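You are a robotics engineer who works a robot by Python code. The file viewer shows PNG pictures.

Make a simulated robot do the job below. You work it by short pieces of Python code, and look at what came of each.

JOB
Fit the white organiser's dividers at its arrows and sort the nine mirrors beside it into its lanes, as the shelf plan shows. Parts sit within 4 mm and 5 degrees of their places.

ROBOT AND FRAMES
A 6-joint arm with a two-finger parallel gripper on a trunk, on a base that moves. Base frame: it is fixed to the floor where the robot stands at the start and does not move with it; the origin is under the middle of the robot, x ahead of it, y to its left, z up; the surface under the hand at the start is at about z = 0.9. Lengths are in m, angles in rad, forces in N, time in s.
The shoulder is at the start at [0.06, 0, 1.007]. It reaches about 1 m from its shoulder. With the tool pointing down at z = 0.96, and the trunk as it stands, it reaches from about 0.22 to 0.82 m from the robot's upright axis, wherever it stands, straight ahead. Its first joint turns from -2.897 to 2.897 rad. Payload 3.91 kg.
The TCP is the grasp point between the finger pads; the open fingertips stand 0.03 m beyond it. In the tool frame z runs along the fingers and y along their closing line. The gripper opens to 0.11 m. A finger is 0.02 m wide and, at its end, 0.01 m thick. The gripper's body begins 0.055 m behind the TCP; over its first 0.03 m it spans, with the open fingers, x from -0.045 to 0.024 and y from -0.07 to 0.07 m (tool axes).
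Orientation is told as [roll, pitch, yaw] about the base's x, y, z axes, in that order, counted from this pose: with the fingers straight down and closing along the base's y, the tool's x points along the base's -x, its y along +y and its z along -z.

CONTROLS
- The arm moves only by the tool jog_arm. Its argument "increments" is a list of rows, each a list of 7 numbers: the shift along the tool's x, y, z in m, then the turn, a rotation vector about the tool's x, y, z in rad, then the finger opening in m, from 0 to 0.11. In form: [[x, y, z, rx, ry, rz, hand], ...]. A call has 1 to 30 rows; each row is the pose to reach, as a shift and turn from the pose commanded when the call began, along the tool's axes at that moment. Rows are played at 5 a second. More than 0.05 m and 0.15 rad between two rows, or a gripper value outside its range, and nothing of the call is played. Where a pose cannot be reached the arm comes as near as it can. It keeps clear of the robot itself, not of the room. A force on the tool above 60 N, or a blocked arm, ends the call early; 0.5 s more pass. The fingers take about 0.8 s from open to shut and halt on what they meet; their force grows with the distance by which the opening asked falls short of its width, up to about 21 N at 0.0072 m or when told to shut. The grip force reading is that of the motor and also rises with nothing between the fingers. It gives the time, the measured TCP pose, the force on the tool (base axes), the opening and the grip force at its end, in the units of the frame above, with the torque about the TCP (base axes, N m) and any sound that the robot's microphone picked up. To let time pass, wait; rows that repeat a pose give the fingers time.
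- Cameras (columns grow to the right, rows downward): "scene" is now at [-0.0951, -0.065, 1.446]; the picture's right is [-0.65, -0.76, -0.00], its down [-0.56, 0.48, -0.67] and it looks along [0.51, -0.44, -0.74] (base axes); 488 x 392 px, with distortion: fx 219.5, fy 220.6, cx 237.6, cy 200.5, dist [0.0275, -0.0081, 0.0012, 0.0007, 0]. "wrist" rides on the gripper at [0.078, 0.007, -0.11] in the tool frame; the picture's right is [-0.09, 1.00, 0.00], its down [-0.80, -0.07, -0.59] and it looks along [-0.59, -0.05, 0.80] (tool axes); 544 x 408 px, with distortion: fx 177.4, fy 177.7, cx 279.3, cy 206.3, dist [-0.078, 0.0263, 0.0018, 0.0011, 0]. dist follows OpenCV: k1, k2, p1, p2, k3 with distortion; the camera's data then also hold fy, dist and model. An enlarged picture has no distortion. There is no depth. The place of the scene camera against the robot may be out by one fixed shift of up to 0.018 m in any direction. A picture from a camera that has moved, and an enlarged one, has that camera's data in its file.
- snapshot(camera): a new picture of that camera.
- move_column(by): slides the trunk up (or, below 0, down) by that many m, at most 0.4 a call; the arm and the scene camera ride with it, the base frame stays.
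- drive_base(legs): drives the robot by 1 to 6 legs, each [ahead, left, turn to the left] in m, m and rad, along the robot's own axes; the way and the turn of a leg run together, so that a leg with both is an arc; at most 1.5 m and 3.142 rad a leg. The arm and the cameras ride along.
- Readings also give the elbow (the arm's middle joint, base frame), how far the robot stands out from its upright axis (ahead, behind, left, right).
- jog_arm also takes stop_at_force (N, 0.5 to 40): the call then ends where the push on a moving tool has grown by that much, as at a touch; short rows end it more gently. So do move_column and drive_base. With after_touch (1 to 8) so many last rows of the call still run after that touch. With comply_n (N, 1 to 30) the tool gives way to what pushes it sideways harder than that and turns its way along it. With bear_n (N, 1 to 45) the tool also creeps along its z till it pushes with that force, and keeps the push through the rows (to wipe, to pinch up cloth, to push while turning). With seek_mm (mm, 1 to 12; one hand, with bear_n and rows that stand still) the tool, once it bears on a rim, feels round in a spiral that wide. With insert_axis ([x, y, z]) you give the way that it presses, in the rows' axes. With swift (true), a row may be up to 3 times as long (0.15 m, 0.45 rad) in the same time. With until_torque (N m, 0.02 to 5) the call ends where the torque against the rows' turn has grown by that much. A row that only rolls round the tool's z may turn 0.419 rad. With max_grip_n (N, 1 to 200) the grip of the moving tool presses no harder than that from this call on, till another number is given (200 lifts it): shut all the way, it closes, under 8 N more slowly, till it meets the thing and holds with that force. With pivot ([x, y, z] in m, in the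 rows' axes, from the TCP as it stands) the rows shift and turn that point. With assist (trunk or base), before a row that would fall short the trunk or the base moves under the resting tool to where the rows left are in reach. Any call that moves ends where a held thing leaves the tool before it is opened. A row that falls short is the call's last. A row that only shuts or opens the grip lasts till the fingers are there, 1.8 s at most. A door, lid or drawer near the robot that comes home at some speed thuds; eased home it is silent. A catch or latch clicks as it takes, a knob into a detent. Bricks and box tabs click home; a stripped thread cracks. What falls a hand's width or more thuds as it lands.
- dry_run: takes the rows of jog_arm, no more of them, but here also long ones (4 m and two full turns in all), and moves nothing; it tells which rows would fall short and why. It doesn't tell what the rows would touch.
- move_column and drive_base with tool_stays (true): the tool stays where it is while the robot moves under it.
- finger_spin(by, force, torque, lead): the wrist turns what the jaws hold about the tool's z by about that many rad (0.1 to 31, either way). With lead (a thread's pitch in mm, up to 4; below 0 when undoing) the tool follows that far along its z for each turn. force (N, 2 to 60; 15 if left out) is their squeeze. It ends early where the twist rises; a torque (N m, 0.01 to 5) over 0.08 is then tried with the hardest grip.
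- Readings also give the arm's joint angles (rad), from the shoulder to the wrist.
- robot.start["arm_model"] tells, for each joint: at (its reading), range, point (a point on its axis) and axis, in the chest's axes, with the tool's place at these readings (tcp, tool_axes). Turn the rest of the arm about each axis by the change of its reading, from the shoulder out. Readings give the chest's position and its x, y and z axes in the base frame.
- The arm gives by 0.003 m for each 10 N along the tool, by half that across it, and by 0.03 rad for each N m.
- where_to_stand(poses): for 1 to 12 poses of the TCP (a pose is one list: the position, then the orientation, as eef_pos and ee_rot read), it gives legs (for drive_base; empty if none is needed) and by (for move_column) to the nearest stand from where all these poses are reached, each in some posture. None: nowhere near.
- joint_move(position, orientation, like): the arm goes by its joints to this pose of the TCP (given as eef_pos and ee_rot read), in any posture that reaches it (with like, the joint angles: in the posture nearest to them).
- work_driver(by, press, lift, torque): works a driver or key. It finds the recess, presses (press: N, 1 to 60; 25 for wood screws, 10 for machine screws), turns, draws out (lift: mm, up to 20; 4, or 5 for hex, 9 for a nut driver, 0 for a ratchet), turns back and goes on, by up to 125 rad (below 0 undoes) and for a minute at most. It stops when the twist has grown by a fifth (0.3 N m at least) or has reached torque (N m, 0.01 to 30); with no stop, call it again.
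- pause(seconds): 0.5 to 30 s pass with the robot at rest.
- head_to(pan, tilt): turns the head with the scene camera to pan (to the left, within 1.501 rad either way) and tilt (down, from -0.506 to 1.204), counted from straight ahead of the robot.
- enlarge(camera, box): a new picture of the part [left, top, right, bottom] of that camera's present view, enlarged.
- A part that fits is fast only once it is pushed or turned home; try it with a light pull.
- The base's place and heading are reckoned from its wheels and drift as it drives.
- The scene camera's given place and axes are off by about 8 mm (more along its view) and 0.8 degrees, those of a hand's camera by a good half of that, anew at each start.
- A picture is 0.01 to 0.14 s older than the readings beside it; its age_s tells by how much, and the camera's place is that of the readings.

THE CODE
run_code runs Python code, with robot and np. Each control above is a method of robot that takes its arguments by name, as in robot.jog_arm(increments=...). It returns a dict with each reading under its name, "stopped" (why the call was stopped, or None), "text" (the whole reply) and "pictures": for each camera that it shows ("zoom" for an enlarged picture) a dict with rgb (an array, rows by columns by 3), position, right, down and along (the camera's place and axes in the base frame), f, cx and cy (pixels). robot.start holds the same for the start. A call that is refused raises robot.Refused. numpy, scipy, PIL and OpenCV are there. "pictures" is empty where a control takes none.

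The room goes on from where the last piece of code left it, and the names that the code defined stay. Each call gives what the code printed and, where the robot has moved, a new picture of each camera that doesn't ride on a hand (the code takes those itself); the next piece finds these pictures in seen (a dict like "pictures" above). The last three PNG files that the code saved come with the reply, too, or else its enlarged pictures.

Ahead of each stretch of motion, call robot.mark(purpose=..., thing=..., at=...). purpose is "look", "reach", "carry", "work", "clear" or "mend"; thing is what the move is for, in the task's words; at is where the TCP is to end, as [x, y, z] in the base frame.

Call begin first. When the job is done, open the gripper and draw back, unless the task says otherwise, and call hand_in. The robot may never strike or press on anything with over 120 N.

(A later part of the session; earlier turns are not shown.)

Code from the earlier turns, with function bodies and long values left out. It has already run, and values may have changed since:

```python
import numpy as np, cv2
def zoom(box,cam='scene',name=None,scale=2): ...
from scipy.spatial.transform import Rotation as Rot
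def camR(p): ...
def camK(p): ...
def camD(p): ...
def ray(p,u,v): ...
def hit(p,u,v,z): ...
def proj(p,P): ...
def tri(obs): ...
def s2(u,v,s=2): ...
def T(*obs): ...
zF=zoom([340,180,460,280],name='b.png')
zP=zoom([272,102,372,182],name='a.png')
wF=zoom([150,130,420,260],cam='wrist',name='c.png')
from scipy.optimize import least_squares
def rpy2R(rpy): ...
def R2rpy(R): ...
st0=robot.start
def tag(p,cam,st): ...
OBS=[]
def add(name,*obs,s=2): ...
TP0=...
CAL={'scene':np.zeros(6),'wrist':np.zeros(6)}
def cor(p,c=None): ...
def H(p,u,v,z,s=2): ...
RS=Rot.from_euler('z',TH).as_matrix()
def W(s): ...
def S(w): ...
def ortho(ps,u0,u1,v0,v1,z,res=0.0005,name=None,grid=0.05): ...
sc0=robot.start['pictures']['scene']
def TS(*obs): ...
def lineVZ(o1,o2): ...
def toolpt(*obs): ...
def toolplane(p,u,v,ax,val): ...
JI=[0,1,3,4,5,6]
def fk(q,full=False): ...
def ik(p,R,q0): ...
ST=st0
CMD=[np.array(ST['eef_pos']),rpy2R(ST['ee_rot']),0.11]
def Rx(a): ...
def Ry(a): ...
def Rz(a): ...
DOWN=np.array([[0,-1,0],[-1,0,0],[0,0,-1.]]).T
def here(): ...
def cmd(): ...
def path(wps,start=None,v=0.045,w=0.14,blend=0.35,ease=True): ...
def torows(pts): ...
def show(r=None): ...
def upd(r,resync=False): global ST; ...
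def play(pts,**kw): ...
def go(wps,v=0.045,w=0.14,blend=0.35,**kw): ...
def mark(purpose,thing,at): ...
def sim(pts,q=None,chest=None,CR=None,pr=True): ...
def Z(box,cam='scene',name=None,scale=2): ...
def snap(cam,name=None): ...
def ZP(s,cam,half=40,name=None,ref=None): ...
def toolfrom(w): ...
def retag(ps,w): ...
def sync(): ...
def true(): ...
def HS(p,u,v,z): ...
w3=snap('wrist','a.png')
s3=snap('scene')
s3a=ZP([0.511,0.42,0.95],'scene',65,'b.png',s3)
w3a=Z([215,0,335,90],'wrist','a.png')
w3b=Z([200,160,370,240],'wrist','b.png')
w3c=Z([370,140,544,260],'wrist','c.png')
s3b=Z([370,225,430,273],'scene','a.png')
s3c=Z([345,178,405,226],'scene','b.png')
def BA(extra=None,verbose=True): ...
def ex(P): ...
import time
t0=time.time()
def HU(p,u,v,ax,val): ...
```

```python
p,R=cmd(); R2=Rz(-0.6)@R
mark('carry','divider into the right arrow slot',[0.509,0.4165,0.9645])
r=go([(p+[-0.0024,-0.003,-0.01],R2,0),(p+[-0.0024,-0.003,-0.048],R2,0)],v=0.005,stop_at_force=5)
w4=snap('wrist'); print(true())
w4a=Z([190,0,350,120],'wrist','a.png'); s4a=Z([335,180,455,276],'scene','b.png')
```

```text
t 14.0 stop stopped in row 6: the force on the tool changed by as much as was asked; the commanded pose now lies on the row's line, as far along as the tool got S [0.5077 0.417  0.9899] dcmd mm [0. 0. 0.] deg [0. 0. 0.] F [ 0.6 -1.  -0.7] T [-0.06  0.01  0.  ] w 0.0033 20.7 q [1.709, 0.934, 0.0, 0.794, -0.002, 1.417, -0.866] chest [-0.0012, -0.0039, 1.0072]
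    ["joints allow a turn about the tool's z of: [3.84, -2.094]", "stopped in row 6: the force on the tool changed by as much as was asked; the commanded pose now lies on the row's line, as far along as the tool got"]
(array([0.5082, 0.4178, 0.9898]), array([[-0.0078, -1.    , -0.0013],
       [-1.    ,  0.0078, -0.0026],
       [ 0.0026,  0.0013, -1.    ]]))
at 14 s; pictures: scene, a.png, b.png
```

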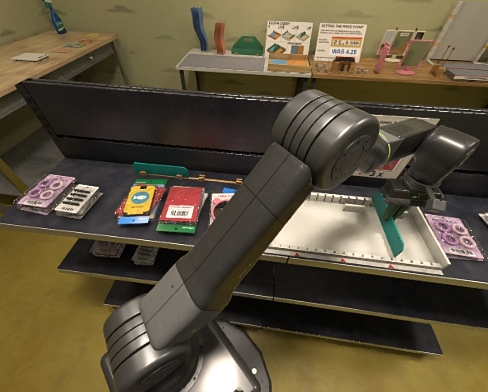

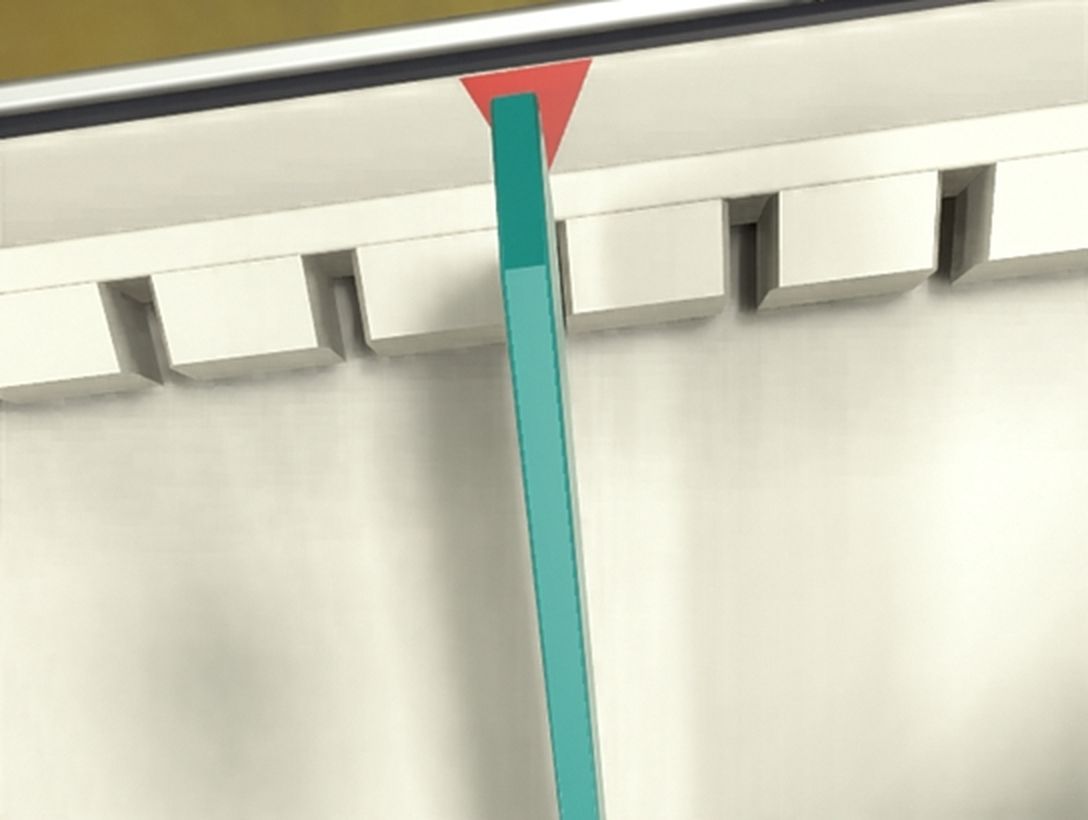

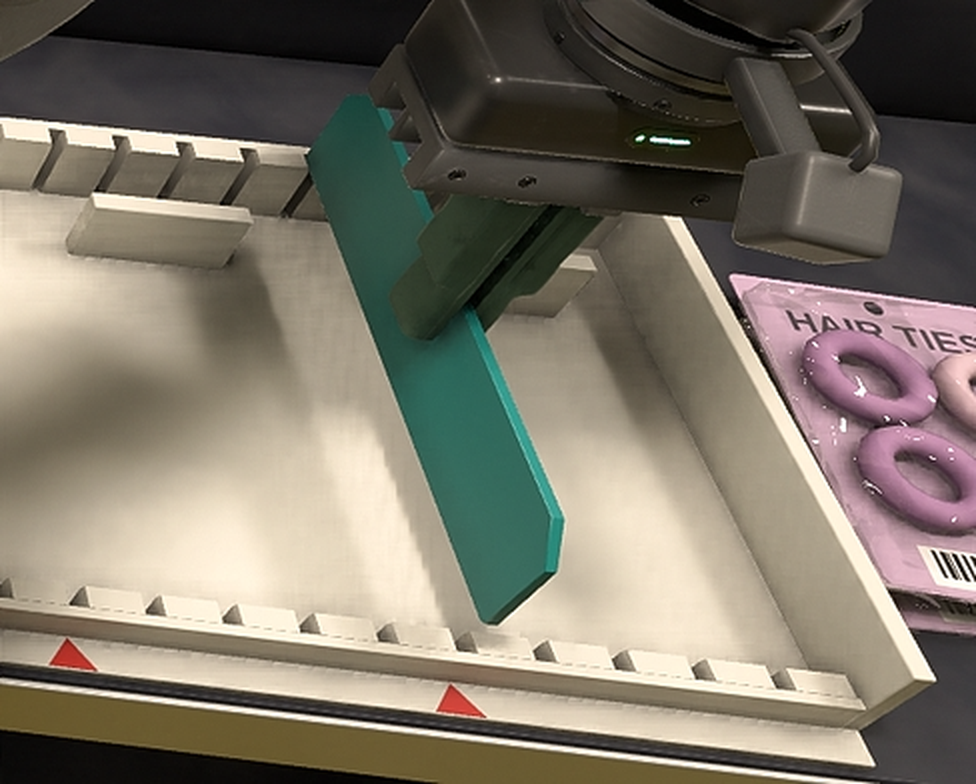

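```python
w4b=Z([215,0,335,90],'wrist','a.png'); s4b=Z([358,186,392,213],'scene','b.png')
print(HS(s4a,552,518,0.979),HU(s4a,552,518,0,0.5058),HU(s4a,362,96,0,0.507))
```

```text
[0.507  0.3242 0.979 ] [0.5058 0.3231 0.9805] [0.507  0.5133 0.9756]
at 14 s; pictures: a.png, b.png
```

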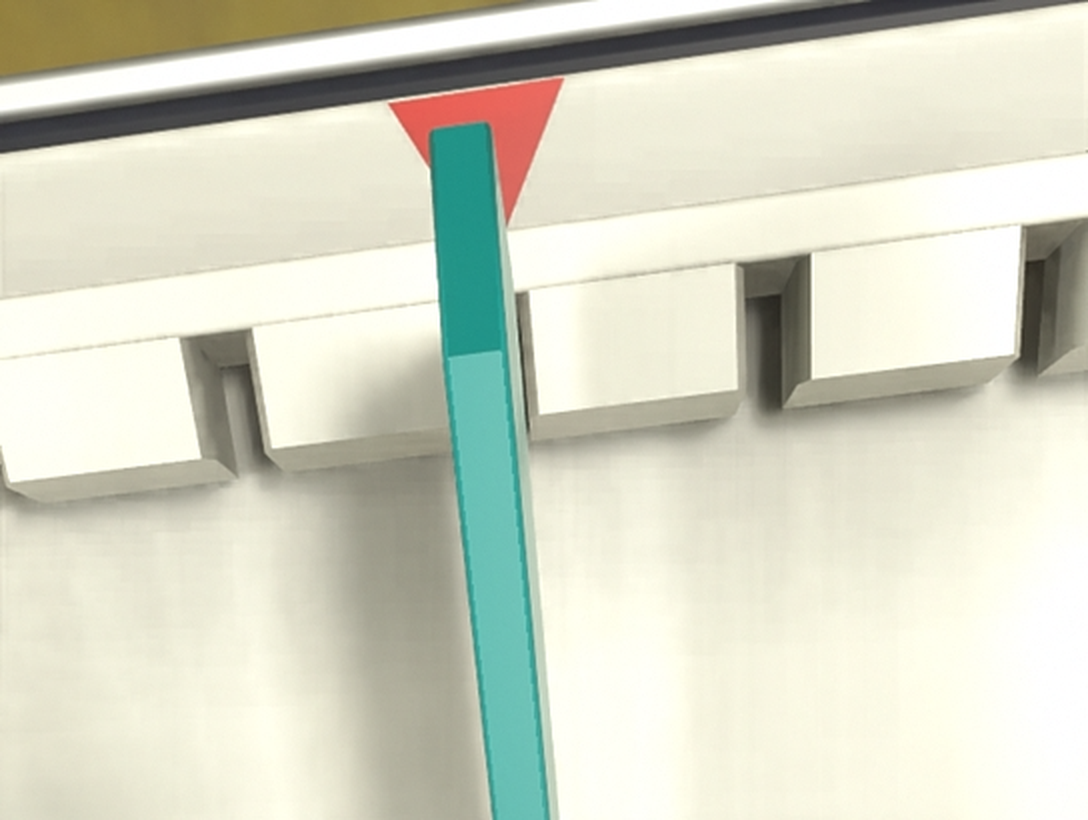

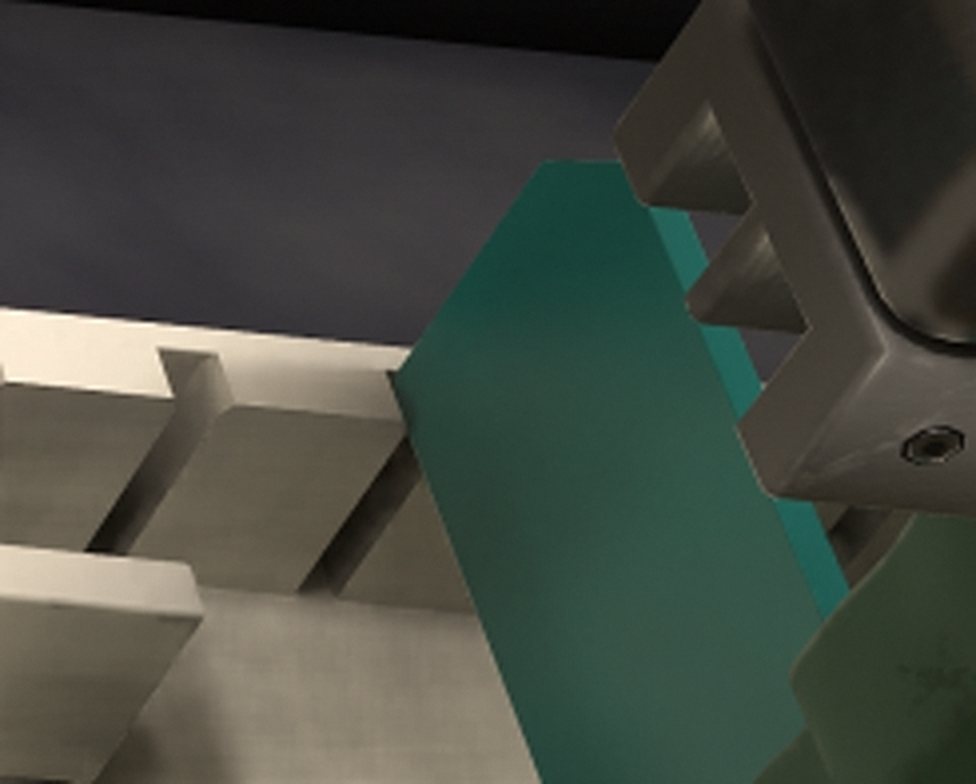

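```python
sync(); p,R=cmd()
r=go([(p+[0.0006,-0.0004,-0.006],R,0),(p+[0.0006,-0.0004,-0.028],R,0)],v=0.004,stop_at_force=15)
print(true())
w4b=Z([215,0,335,90],'wrist','a.png'); s4a=Z([335,180,455,276],'scene','b.png')
```

```text
t 16.1 stop None S [0.5085 0.4162 0.9622] dcmd mm [-0.3 -1.2  0.4] deg [-0.02  0.21  0.02] F [-1.4 -0.9 -0.8] T [-0.02  0.08  0.  ] w 0.0033 21.1 q [1.71, 0.96, 0.0, 0.824, 0.002, 1.361, -0.867] chest [-0.001, -0.0038, 1.0073]
    ["joints allow a turn about the tool's z of: [3.84, -2.094]"]
(array([0.5096, 0.4172, 0.9626]), array([[-0.0083, -1.    , -0.0037],
       [-1.    ,  0.0083, -0.002 ],
       [ 0.002 ,  0.0036, -1.    ]]))
at 16 s; pictures: scene, a.png, b.png
```

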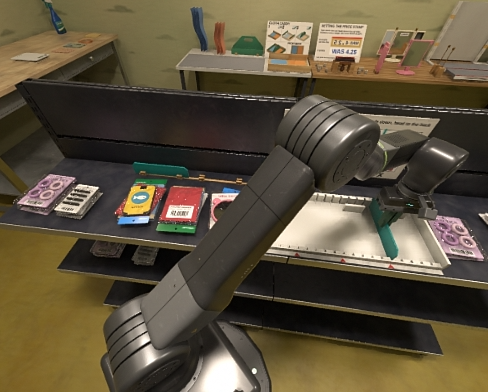

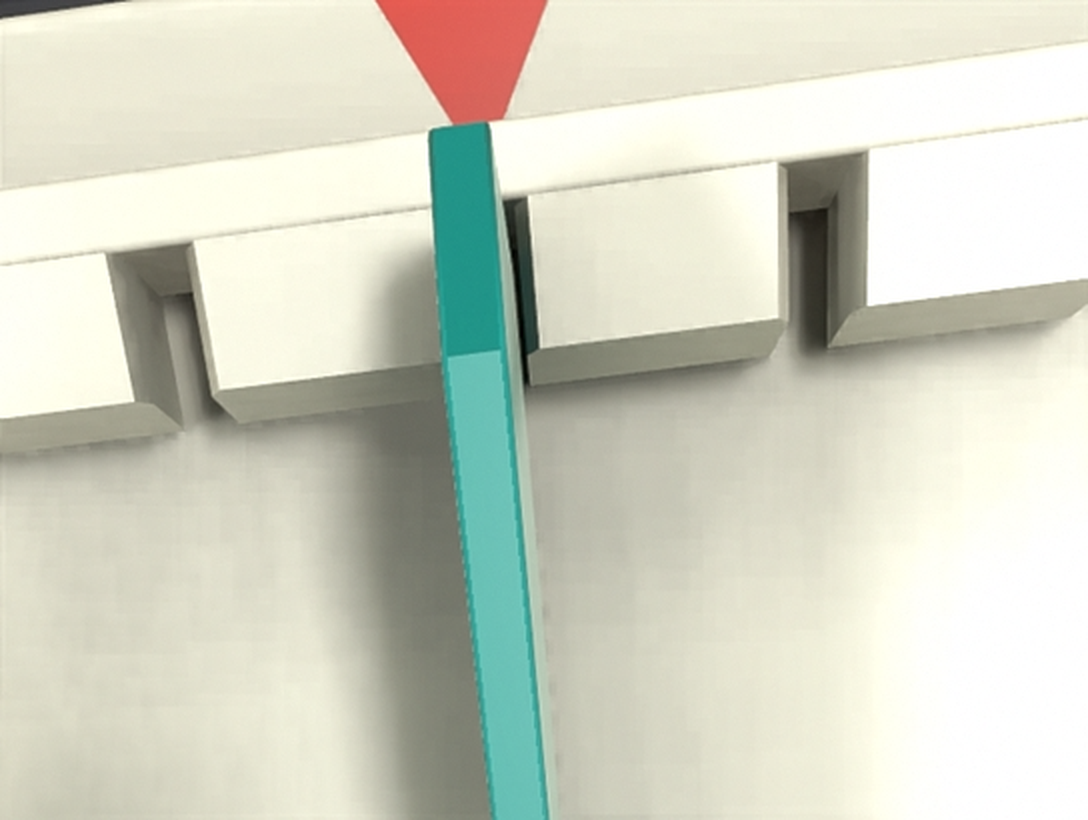

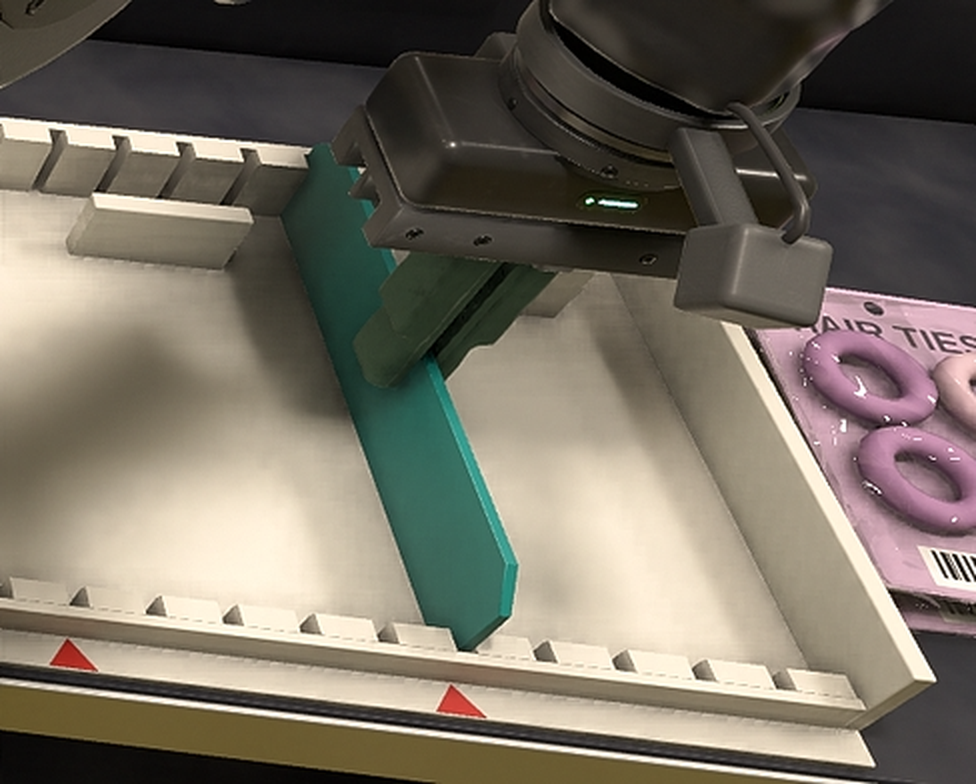

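```python
p,R=cmd()
mark('work','press the divider home',p+[0,0,-0.003])
r=go([(p+[0,0,-0.008],R,0)],v=0.002,stop_at_force=10)
print(true())
w4b=Z([215,0,335,90],'wrist','a.png')
```

```text
t 17.7 stop stopped in row 5: the force on the tool changed by as much as was asked; the commanded pose now lies on the row's line, as far along as the tool got S [0.5086 0.4163 0.9619] dcmd mm [0. 0. 0.] deg [0. 0. 0.] F [-1.4  0.4 -1. ] T [-0.02  0.05 -0.01] w 0.0033 21.2 q [1.71, 0.96, 0.0, 0.824, 0.0, 1.361, -0.867] chest [-0.001, -0.0038, 1.0072]
    ["joints allow a turn about the tool's z of: [3.84, -2.094]", "stopped in row 5: the force on the tool changed by as much as was asked; the commanded pose now lies on the row's line, as far along as the tool got"]
(array([0.5096, 0.4172, 0.9623]), array([[-0.0083, -1.    , -0.0038],
       [-1.    ,  0.0084, -0.0023],
       [ 0.0023,  0.0038, -1.    ]]))
at 18 s; pictures: scene, a.png
```

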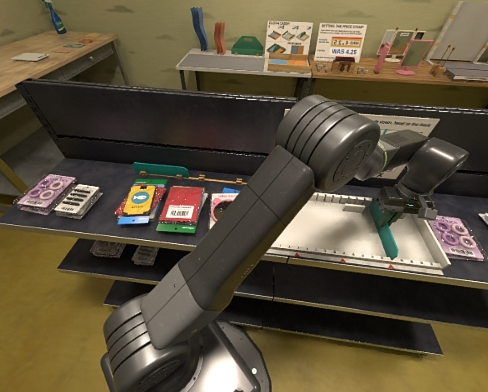

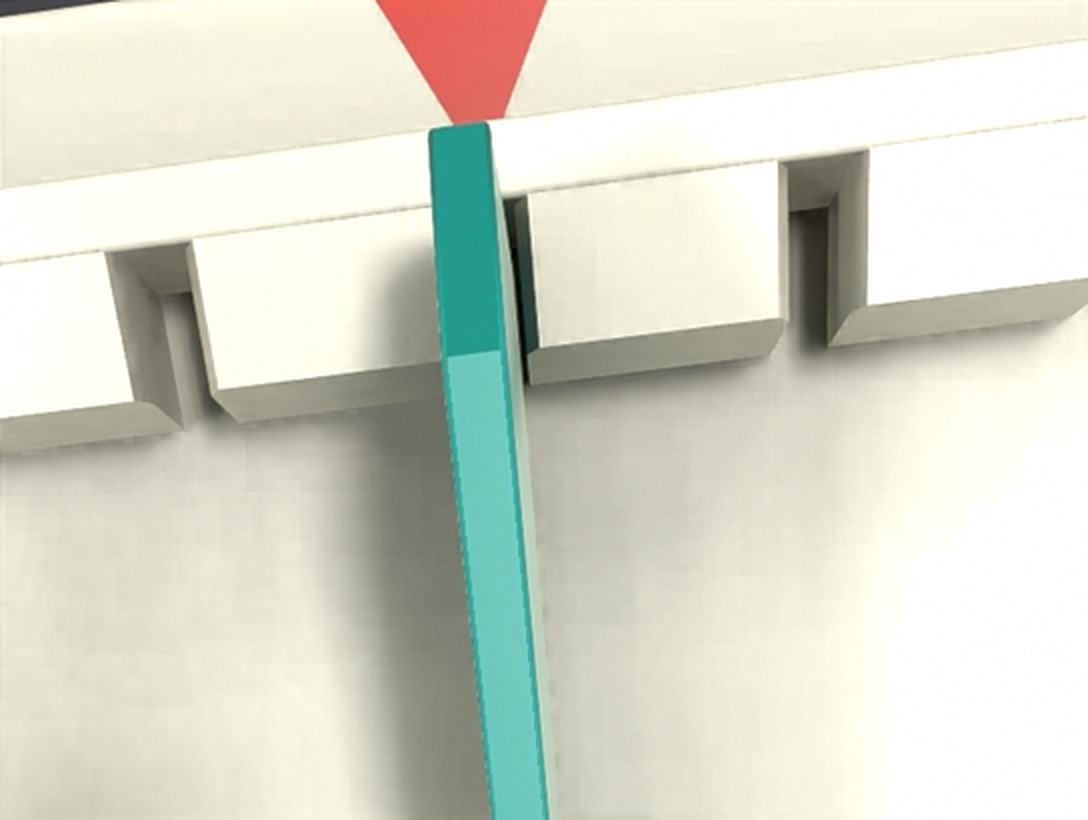

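```python
sync(); p,R=cmd()
mark('clear','divider',p+[0,0,0.05])
r=play([(p,R,0.025)])
RD=Rx(4)@Rz(90)@DOWN
mark('reach','right-hand divider',[0.217,0.571,0.962])
r=go([(p+[0,0,0.06],R,0.03),([0.30,0.48,1.04],Rz(65)@DOWN,0.03),([0.217,0.558,1.01],RD,0.03,0.7)])
w5=snap('wrist','a.png'); print(true())
w5a=Z([80,0,320,180],'wrist','b.png')
```

```text
t 18.7 stop None S [0.5098 0.4168 0.9622] dcmd mm [ 0.2 -0.4 -0.1] deg [ 0.07 -0.33 -0.  ] F [-0.4  0.3  0.1] T [-0.01 -0.01 -0.03] w 0.025 0.1 q [1.709, 0.958, 0.0, 0.831, -0.003, 1.351, -0.866] chest [-0.0012, -0.004, 1.0073]
    ['mean force: [0.35, 0.09, -0.15]', "joints allow a turn about the tool's z of: [3.84, -2.094]"]
t 22.9 stop None S [0.2161 0.5577 1.0081] dcmd mm [-0.9 -0.3 -1.9] deg [-0.05 -0.23 -0.19] F [ 0.7  0.2 -0.1] T [ 0.02 -0.02  0.  ] w 0.0302 0.1 q [1.197, 0.682, 0.0, 1.196, 0.023, 1.197, -1.939] chest [0.0001, -0.0, 1.0063]
    ["joints allow a turn about the tool's z of: [4.887, -1.047]"]
(array([0.2155, 0.5571, 1.0077]), array([[ 1.    , -0.0005,  0.0021],
       [-0.0006, -0.9975,  0.0703],
       [ 0.002 , -0.0703, -0.9975]]))
at 23 s; pictures: scene, a.png, b.png
```

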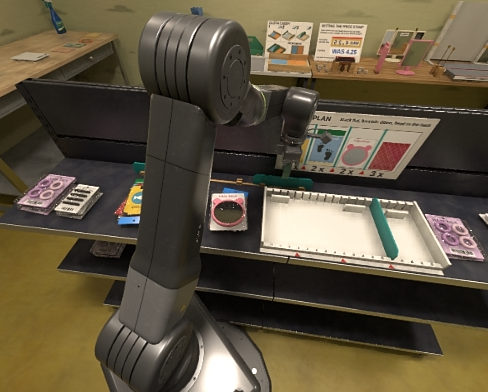

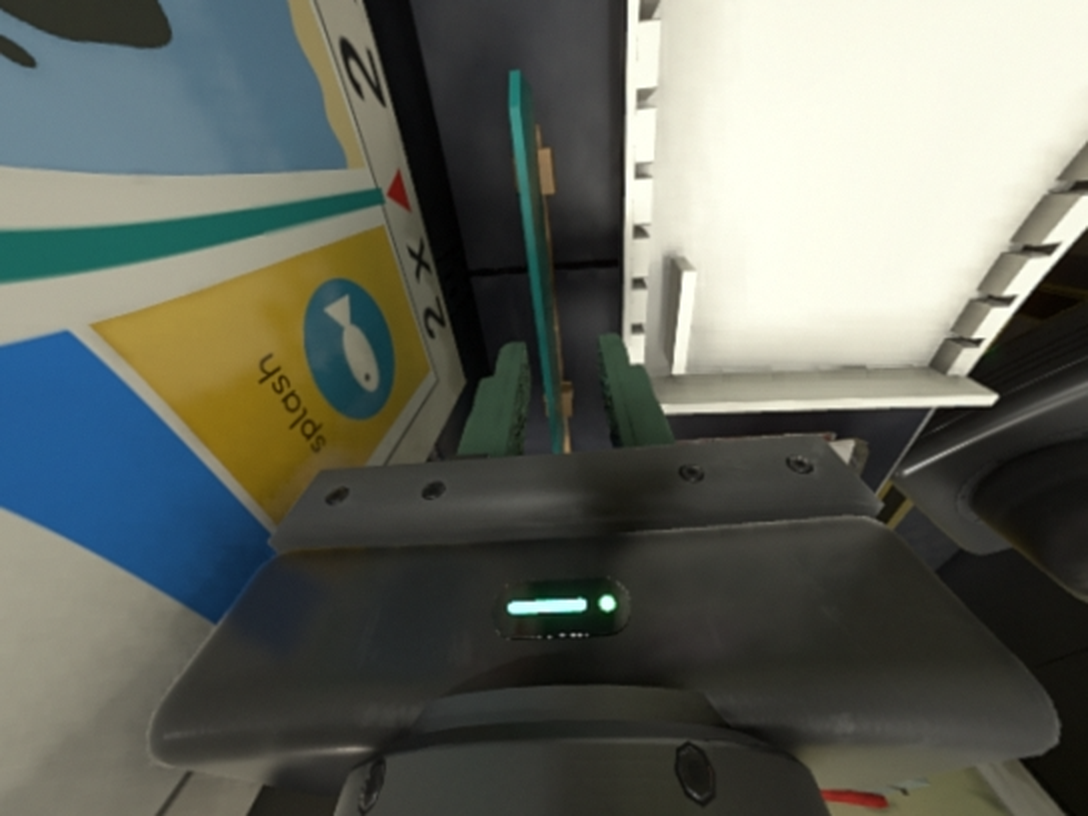

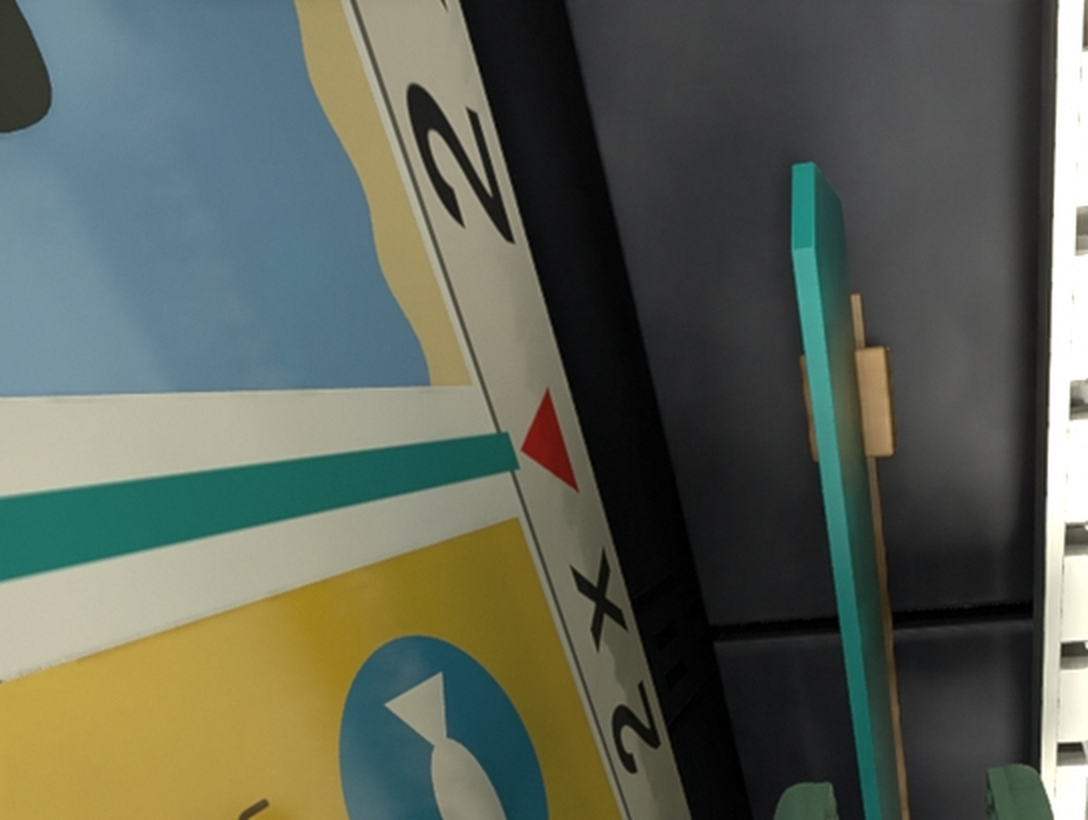

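```python
print(TS((w5a,520,449),(zP,321,618)),TS((w5,91,326),(zP,371,366)),TS((w5a,442,671),(zP,283,513)))
print([HS(w5a,u,v,0.9517) for u,v in ((792,248),(816,247),(864,815),(885,815))])
```

```text
(array([0.2871, 0.6197, 0.9728]), array([0.6, 0.6])) (array([0.2783, 0.6165, 1.0773]), array([0.4, 0.4])) (array([0.2637, 0.6186, 1.0172]), array([0.4, 0.4]))
[array([0.3091, 0.5728, 0.9517]), array([0.3088, 0.5688, 0.9517]), array([0.2034, 0.5741, 0.9517]), array([0.2031, 0.5688, 0.9517])]
at 23 s; pictures: none, as the robot has not moved
```

```python
RD=Rx(3)@Rz(89.6)@DOWN
mark('reach','right-hand divider',[0.156,0.571,0.962])
r=go([([0.156,0.559,1.0],RD,0.03),([0.156,0.569,0.99],RD,0.03,0.4)],v=0.03)
r=go([([0.156,0.5708,0.961],RD,0.03)],v=0.02,stop_at_force=5)
w6=snap('wrist'); print(true()[0])
w6a=Z([160,20,400,230],'wrist','b.png'); retag([w6a],w6)
```

```text
t 24.3 stop None S [0.1545 0.569  0.9886] dcmd mm [-1.5  0.  -1.4] deg [-0.19 -0.25 -0.19] F [ 0.7 -0.2  0.5] T [-0.03 -0.    0.  ] w 0.0302 0.1 q [1.082, 0.681, 0.0, 1.262, 0.007, 1.147, -1.812] chest [0.0003, 0.0001, 1.0063]
    ["joints allow a turn about the tool's z of: [4.712, -1.047]"]
t 25.8 stop None S [0.1559 0.5704 0.9597] dcmd mm [-0.1 -0.4 -1.3] deg [-0.19 -0.25 -0.19] F [0.  0.  0.4] T [-0.02  0.02  0.01] w 0.0302 0.1 q [1.084, 0.719, 0.0, 1.286, 0.009, 1.084, -1.815] chest [0.0003, -0.0, 1.0063]
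    ["joints allow a turn about the tool's z of: [4.712, -1.047]"]
[0.1539 0.5709 0.9592]
at 26 s; pictures: scene, b.png
```

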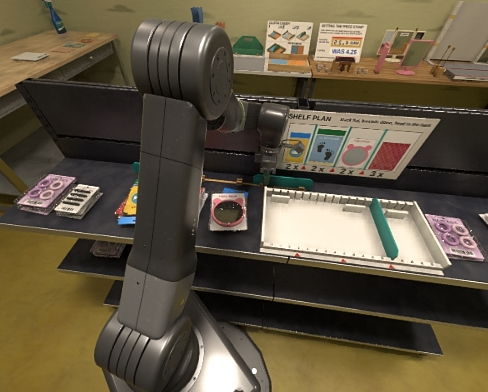

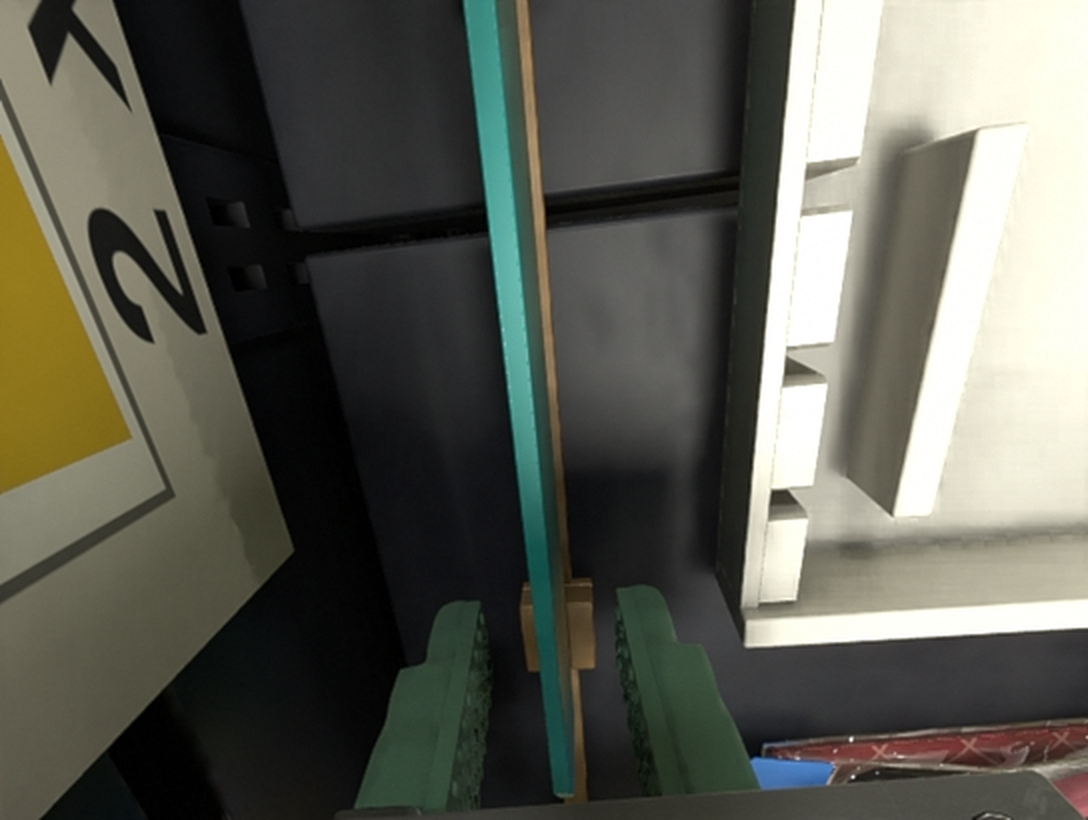

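```python
sync(); p,R=cmd()
r=play([(p,R,0.0)])
mark('carry','divider to the middle arrow',[0.385,0.48,0.96])
r=go([(p+[0,0,0.02],R,0.0)],v=0.01,stop_at_force=12)
if not r['stopped']:
    RI=Rz(-0.5)@DOWN
    r=go([([0.154,0.535,1.03],R,0),([0.27,0.47,1.04],Rz(45)@DOWN,0),([0.38,0.479,1.03],RI,0),([0.385,0.4795,1.003],RI,0,0.4)])
    w7=snap('wrist','a.png'); s7=snap('scene'); print(true())
    s7a=ZP([0.385,0.42,0.95],'scene',60,'b.png',s7)
```

```text
t 26.8 stop None S [0.1563 0.5707 0.9602] dcmd mm [ 2.4 -0.3  1. ] deg [-0.5   0.04  0.04] F [ 0.2 -3.2  0.4] T [-0.16  0.03 -0.01] w 0.0033 22.0 q [1.082, 0.723, 0.0, 1.283, 0.007, 1.093, -1.813] chest [0.0001, 0.0004, 1.0063]
    ['mean force: [-0.92, 1.21, 0.46]', "joints allow a turn about the tool's z of: [4.712, -1.047]"]
t 28.1 stop None S [0.156  0.5708 0.9793] dcmd mm [ 2.1 -0.1  0.1] deg [-0.22 -0.02 -0.07] F [-0.5 -0.5 -0.8] T [-0.01  0.05  0.03] w 0.0033 20.8 q [1.084, 0.696, 0.0, 1.264, 0.009, 1.131, -1.813] chest [0.0004, 0.0001, 1.0063]
    ["joints allow a turn about the tool's z of: [4.712, -1.047]"]
t 32.4 stop None S [0.3863 0.4787 1.0045] dcmd mm [ 1.3 -0.8  1.5] deg [0.   0.06 0.13] F [-0.1 -0.1  0.4] T [ 0.02  0.01 -0.02] w 0.0033 21.0 q [1.503, 0.794, 0.0, 1.012, 0.002, 1.333, -0.663] chest [-0.0004, -0.0003, 1.0063]
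    ["joints allow a turn about the tool's z of: [3.665, -2.269]"]
(array([0.3862, 0.4803, 1.006 ]), array([[-0.0053, -1.    , -0.0005],
       [-1.    ,  0.0053,  0.0022],
       [-0.0022,  0.0005, -1.    ]]))
at 32 s; pictures: scene, a.png, b.png
```

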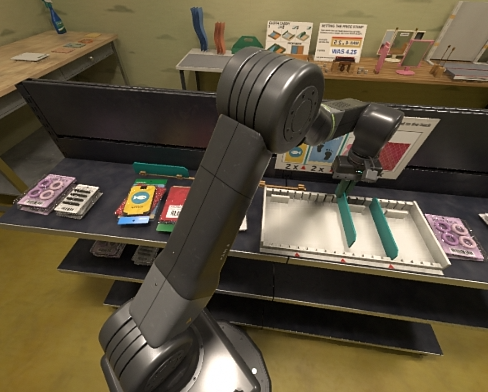

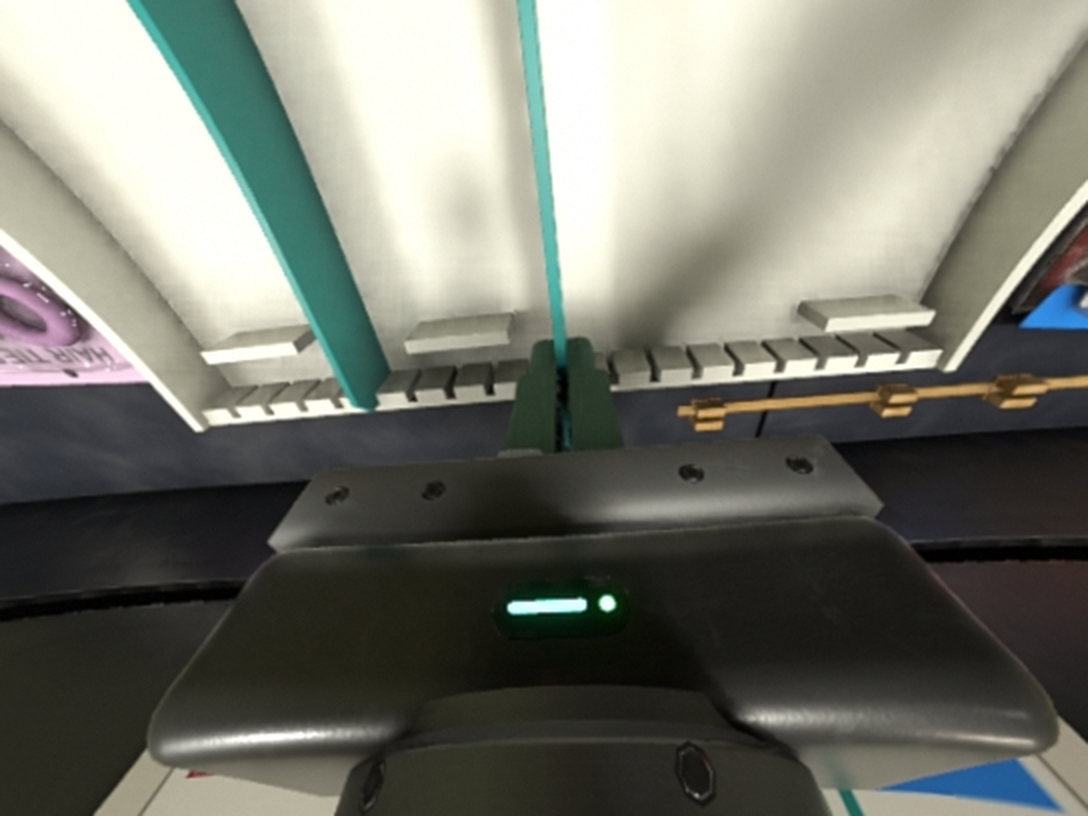

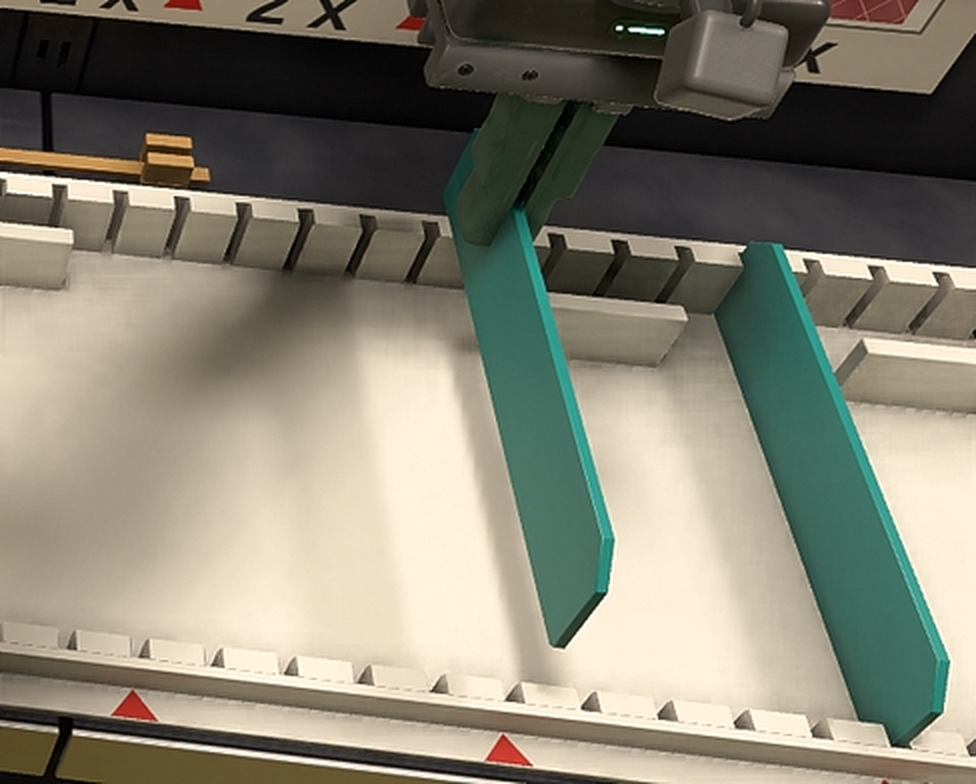

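```python
w7a=Z([200,150,360,230],'wrist','a.png')
print('front top',HS(s7a,601,539,0.9981),HU(s7a,601,539,0,0.3835),'chamfer',HU(s7a,595,593,0,0.3835),'bottom',HU(s7a,549,642,0,0.3835),HU(s7a,444,200,0,0.3845))
print('placed',HS(s7a,937,659,0.9518),HS(s7a,771,244,0.9518),HU(s7a,930,711,0,0.5066))
print('slots',[HS(s7a,u,v,0.9329) for u,v in ((369,215),(431,222),(557,234))])
```

```text
front top [0.3821 0.3235 0.9981] [0.3835 0.3253 0.9957] chamfer [0.3835 0.3129 0.984 ] bottom [0.3835 0.3163 0.9487] [0.3845 0.5197 0.9492]
placed [0.5066 0.3241 0.9518] [0.5075 0.5095 0.9518] [0.5066 0.312  0.9397]
slots [array([0.3605, 0.5237, 0.9329]), array([0.3853, 0.523 , 0.9329]), array([0.4357, 0.523 , 0.9329])]
at 32 s; pictures: a.png
```

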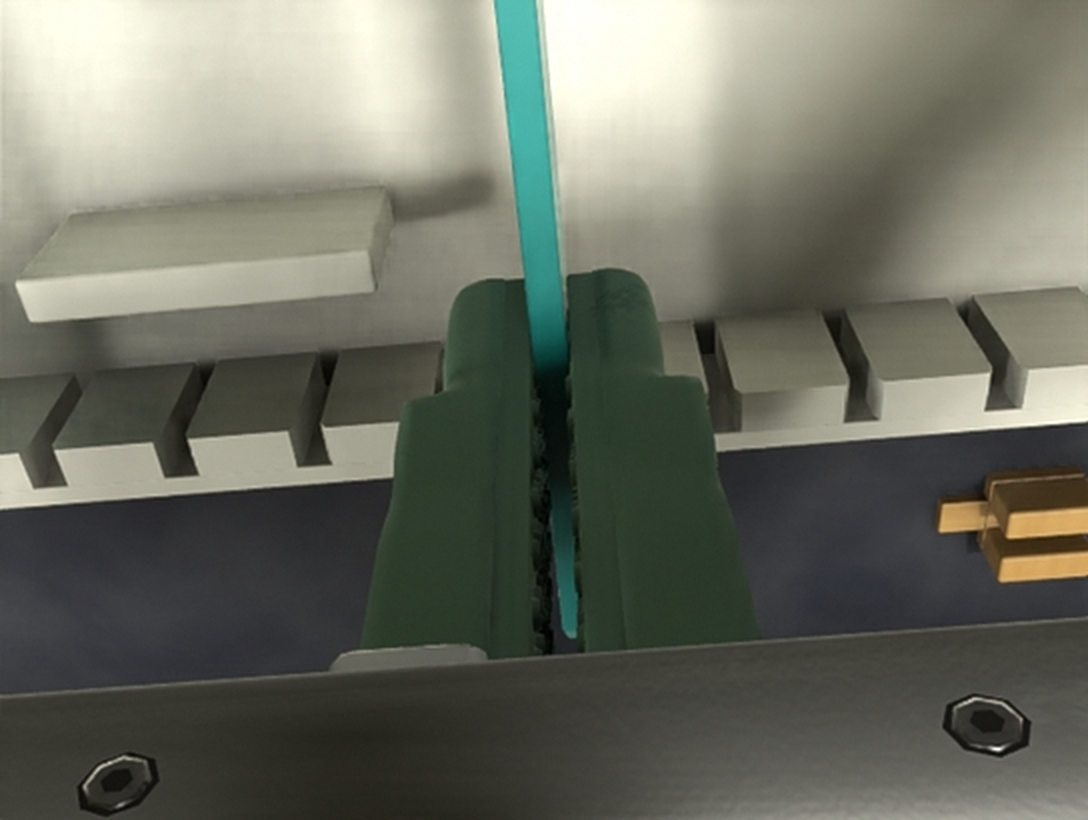

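```python
a,b=HS(w7a,314,465,0.9329),HS(w7a,861,420,0.9329); e=HS(w7a,570,638,0.9985); print(a,b,(a+b)/2,e)
d=np.array([(a[0]+b[0])/2+0.0004-0.3864,-0.0006,0]); print(d)
assert abs(d[0]+0.0012)<0.001 and abs(e[1]+0.0118+0.0015-0.0006-(a[1]+b[1])/2)<0.0013
p,R=cmd(); R2=Rz(-0.15)@R
mark('carry','divider into the middle arrow slot',[0.385,0.48,0.959])
r=go([(p+d+[0,0,-0.009],R2,0),(p+d+[0,0,-0.054],R2,0)],v=0.0045,stop_at_force=11)
print(true())
s7b=ZP([0.385,0.42,0.95],'scene',60,'b.png',s7)
```

```text
[0.4352 0.5241 0.9329] [0.3335 0.5245 0.9329] [0.3843 0.5243 0.9329] [0.3876 0.513  0.9985]
[-0.0017 -0.0006  0.    ]
Traceback (most recent call last):
  File "code33", line 4, in <module>
    assert abs(d[0]+0.0012)<0.001 and abs(e[1]+0.0118+0.0015-0.0006-(a[1]+b[1])/2)<0.0013
           ^^^^^^^^^^^^^^^^^^^^^^^^^^^^^^^^^^^^^^^^^^^^^^^^^^^^^^^^^^^^^^^^^^^^^^^^^^^^^^
AssertionError
at 32 s; pictures: none, as the robot has not moved
```

```python
d=np.array([-0.0017,-0.001,0])
p,R=cmd(); R2=Rz(-0.15)@R
mark('carry','divider into the middle arrow slot',[0.385,0.48,0.959])
r=go([(p+d+[0,0,-0.009],R2,0),(p+d+[0,0,-0.054],R2,0)],v=0.0045,stop_at_force=11)
print(true())
s7b=ZP([0.385,0.42,0.95],'scene',60,'b.png',s7)
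```

```text
t 34.3 stop stopped in row 7: the force on the tool changed by as much as was asked; the commanded pose now lies on the row's line, as far along as the tool got S [0.3858 0.4795 0.9893] dcmd mm [0. 0. 0.] deg [0. 0. 0.] F [0.  0.6 0.4] T [ 0.05 -0.03 -0.03] w 0.0033 21.2 q [1.504, 0.803, 0.0, 1.042, 0.002, 1.288, -0.665] chest [-0.0007, -0.0024, 1.0059]
    ["joints allow a turn about the tool's z of: [3.665, -2.269]", "stopped in row 7: the force on the tool changed by as much as was asked; the commanded pose now lies on the row's line, as far along as the tool got"]
(array([0.3861, 0.4801, 0.9896]), array([[-0.0054, -1.    ,  0.0041],
       [-1.    ,  0.0054,  0.0067],
       [-0.0067, -0.0041, -1.    ]]))
at 34 s; pictures: scene, b.png
```

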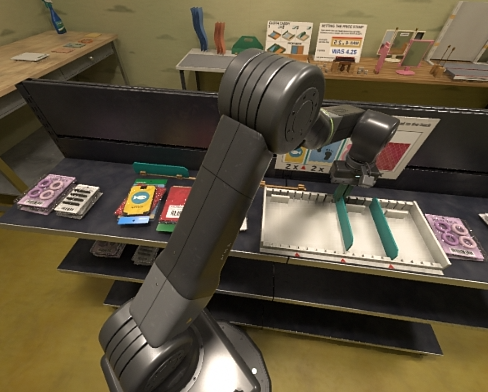

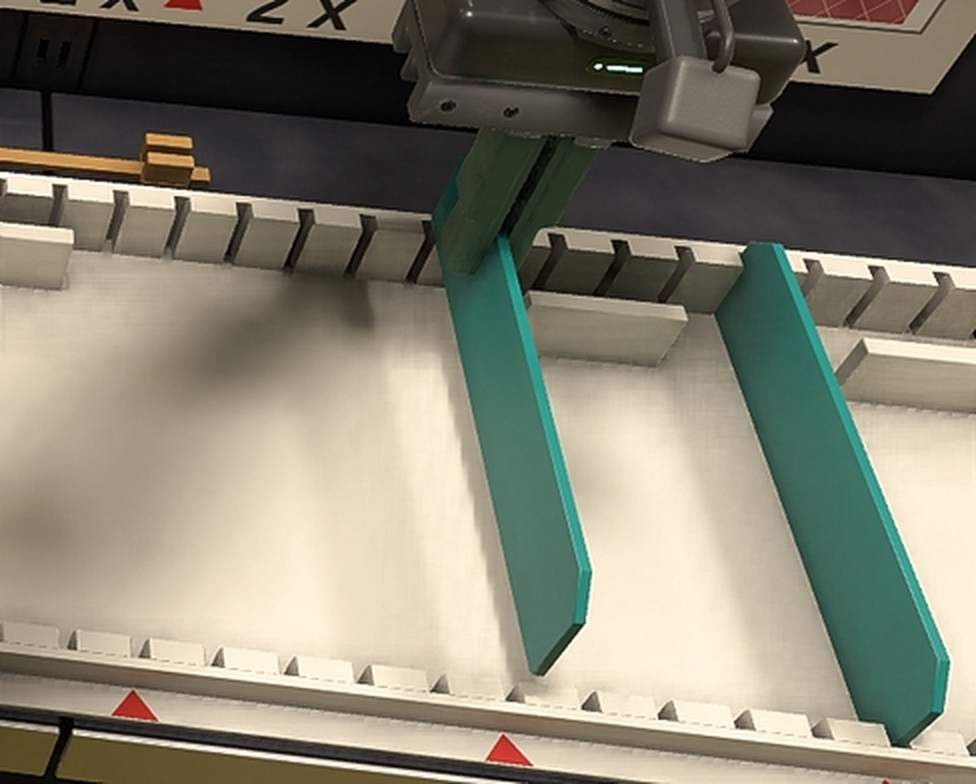

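```python
sync(); p,R=cmd()
r=play([(p+[-0.0018,-0.0008,0.0008],Rz(-0.15)@R,0)])
print(true())
s7b=ZP([0.385,0.52,0.935],'scene',20,'b.png',s7)
```

```text
t 34.9 stop None S [0.3824 0.4781 0.9884] dcmd mm [-1.9 -1.2 -2. ] deg [-0.5   0.24 -0.31] F [ 0.  -0.4 -1.3] T [ 0.03  0.02 -0.02] w 0.0033 21.3 q [1.499, 0.799, 0.0, 1.049, -0.002, 1.292, -0.653] chest [-0.0006, -0.0025, 1.0059]
    ["joints allow a turn about the tool's z of: [3.665, -2.269]"]
(array([0.3817, 0.4781, 0.9892]), array([[-0.0122, -0.9999,  0.0028],
       [-0.9999,  0.0122, -0.0003],
       [ 0.0003, -0.0028, -1.    ]]))
at 35 s; pictures: scene, b.png
```

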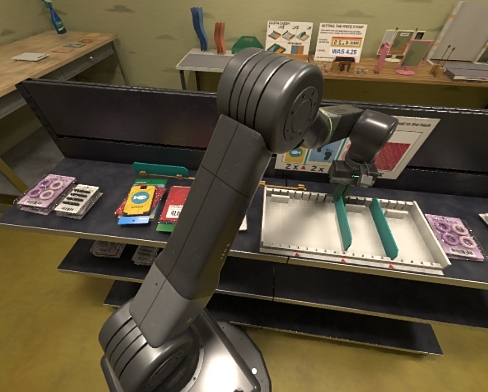

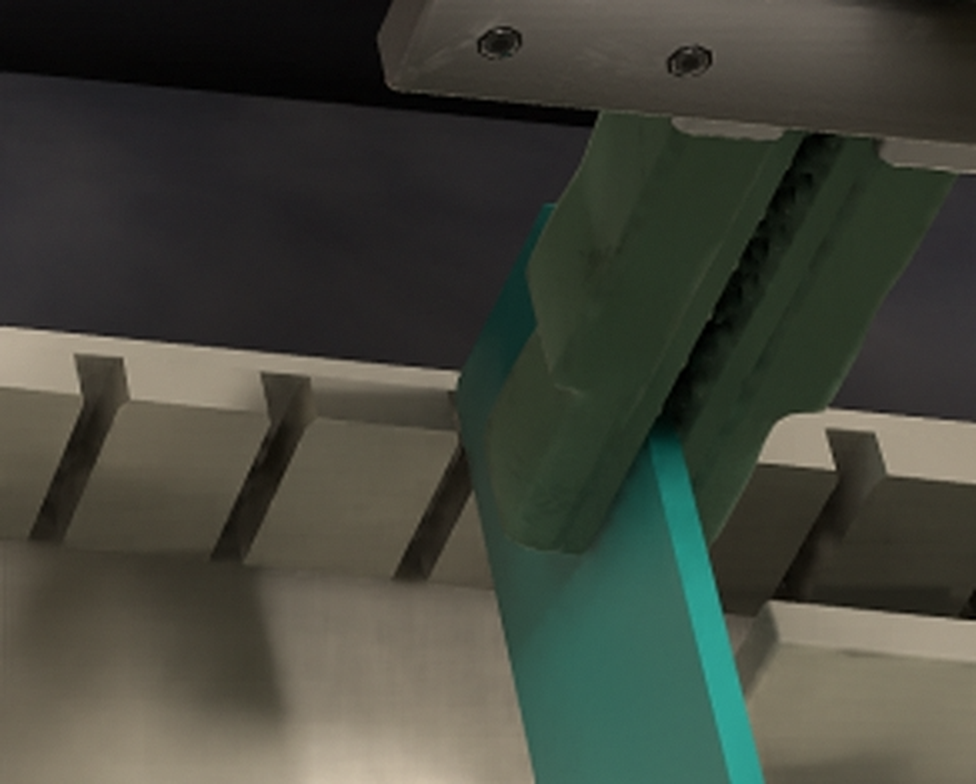

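```python
def play(pts,**kw):
    for i in range(0,len(pts),30):
        ch=pts[i:i+30]; st=(*cmd(),CMD[2]); r=robot.jog_arm(increments=torows(ch),**kw)
        global ST
        ST=r; end=ch[-1]
        if r['stopped'] and 'after_touch' not in kw:
            import re
            m=re.search(r'row (\d+)',r['stopped']); k=int(m.group(1)) if m else len(ch)
            pt=true()[0]; L=[st]+list(ch); best=None
            for a,b in list(zip(L,L[1:]))[max(0,k-3):k]:
                dd=b[0]-a[0]; s=np.clip((pt-a[0])@dd/max(dd@dd,1e-12),0,1); q=a[0]+s*dd
                if best is None or np.linalg.norm(q-pt)<best[0]:
                    best=(np.linalg.norm(q-pt),q,a[1]@Rot.from_rotvec(s*Rot.from_matrix(a[1].T@b[1]).as_rotvec()).as_matrix(),b[2])
            end=best[1:]
        CMD[:]=[W(end[0]),RS@end[1],end[2]]; show()
        if r['stopped']: break
    return r
def show(r=None):
    r=r or ST; p,R=true()
    print('t',r['clock'],'S',p,'dcmd',np.round((p-cmd()[0])*1000,1),np.round(np.degrees(Rot.from_matrix(R@cmd()[1].T).as_rotvec()),2),'F',np.round(S(r.get('mean force',r['contact_force'])),1),'T',np.round(S(r['ft_torque']),2),'w',r['width'],r['grasp_force'],'q',np.round(np.array(r['joint angles'])[JI],2),'chest',S(r['chest position']))
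    ex_=[l[:200] for l in r['text'].split('\n') if l.split(':')[0] not in st0 and not l.startswith(('joints allow','mean force'))]
    if ex_: print('   ',ex_)
def soft(k=0.4):
    p,R=toolfrom(snap('wrist')); CMD[0]=CMD[0]+k*(p-CMD[0]); CMD[1]=CMD[1]@Rot.from_rotvec(k*Rot.from_matrix(CMD[1].T@R).as_rotvec()).as_matrix()
w7a=Z([200,150,360,230],'wrist','a.png')
s7b=ZP([0.385,0.42,0.95],'scene',60,'b.png',s7)
```

```text
at 35 s; pictures: a.png, b.png
```

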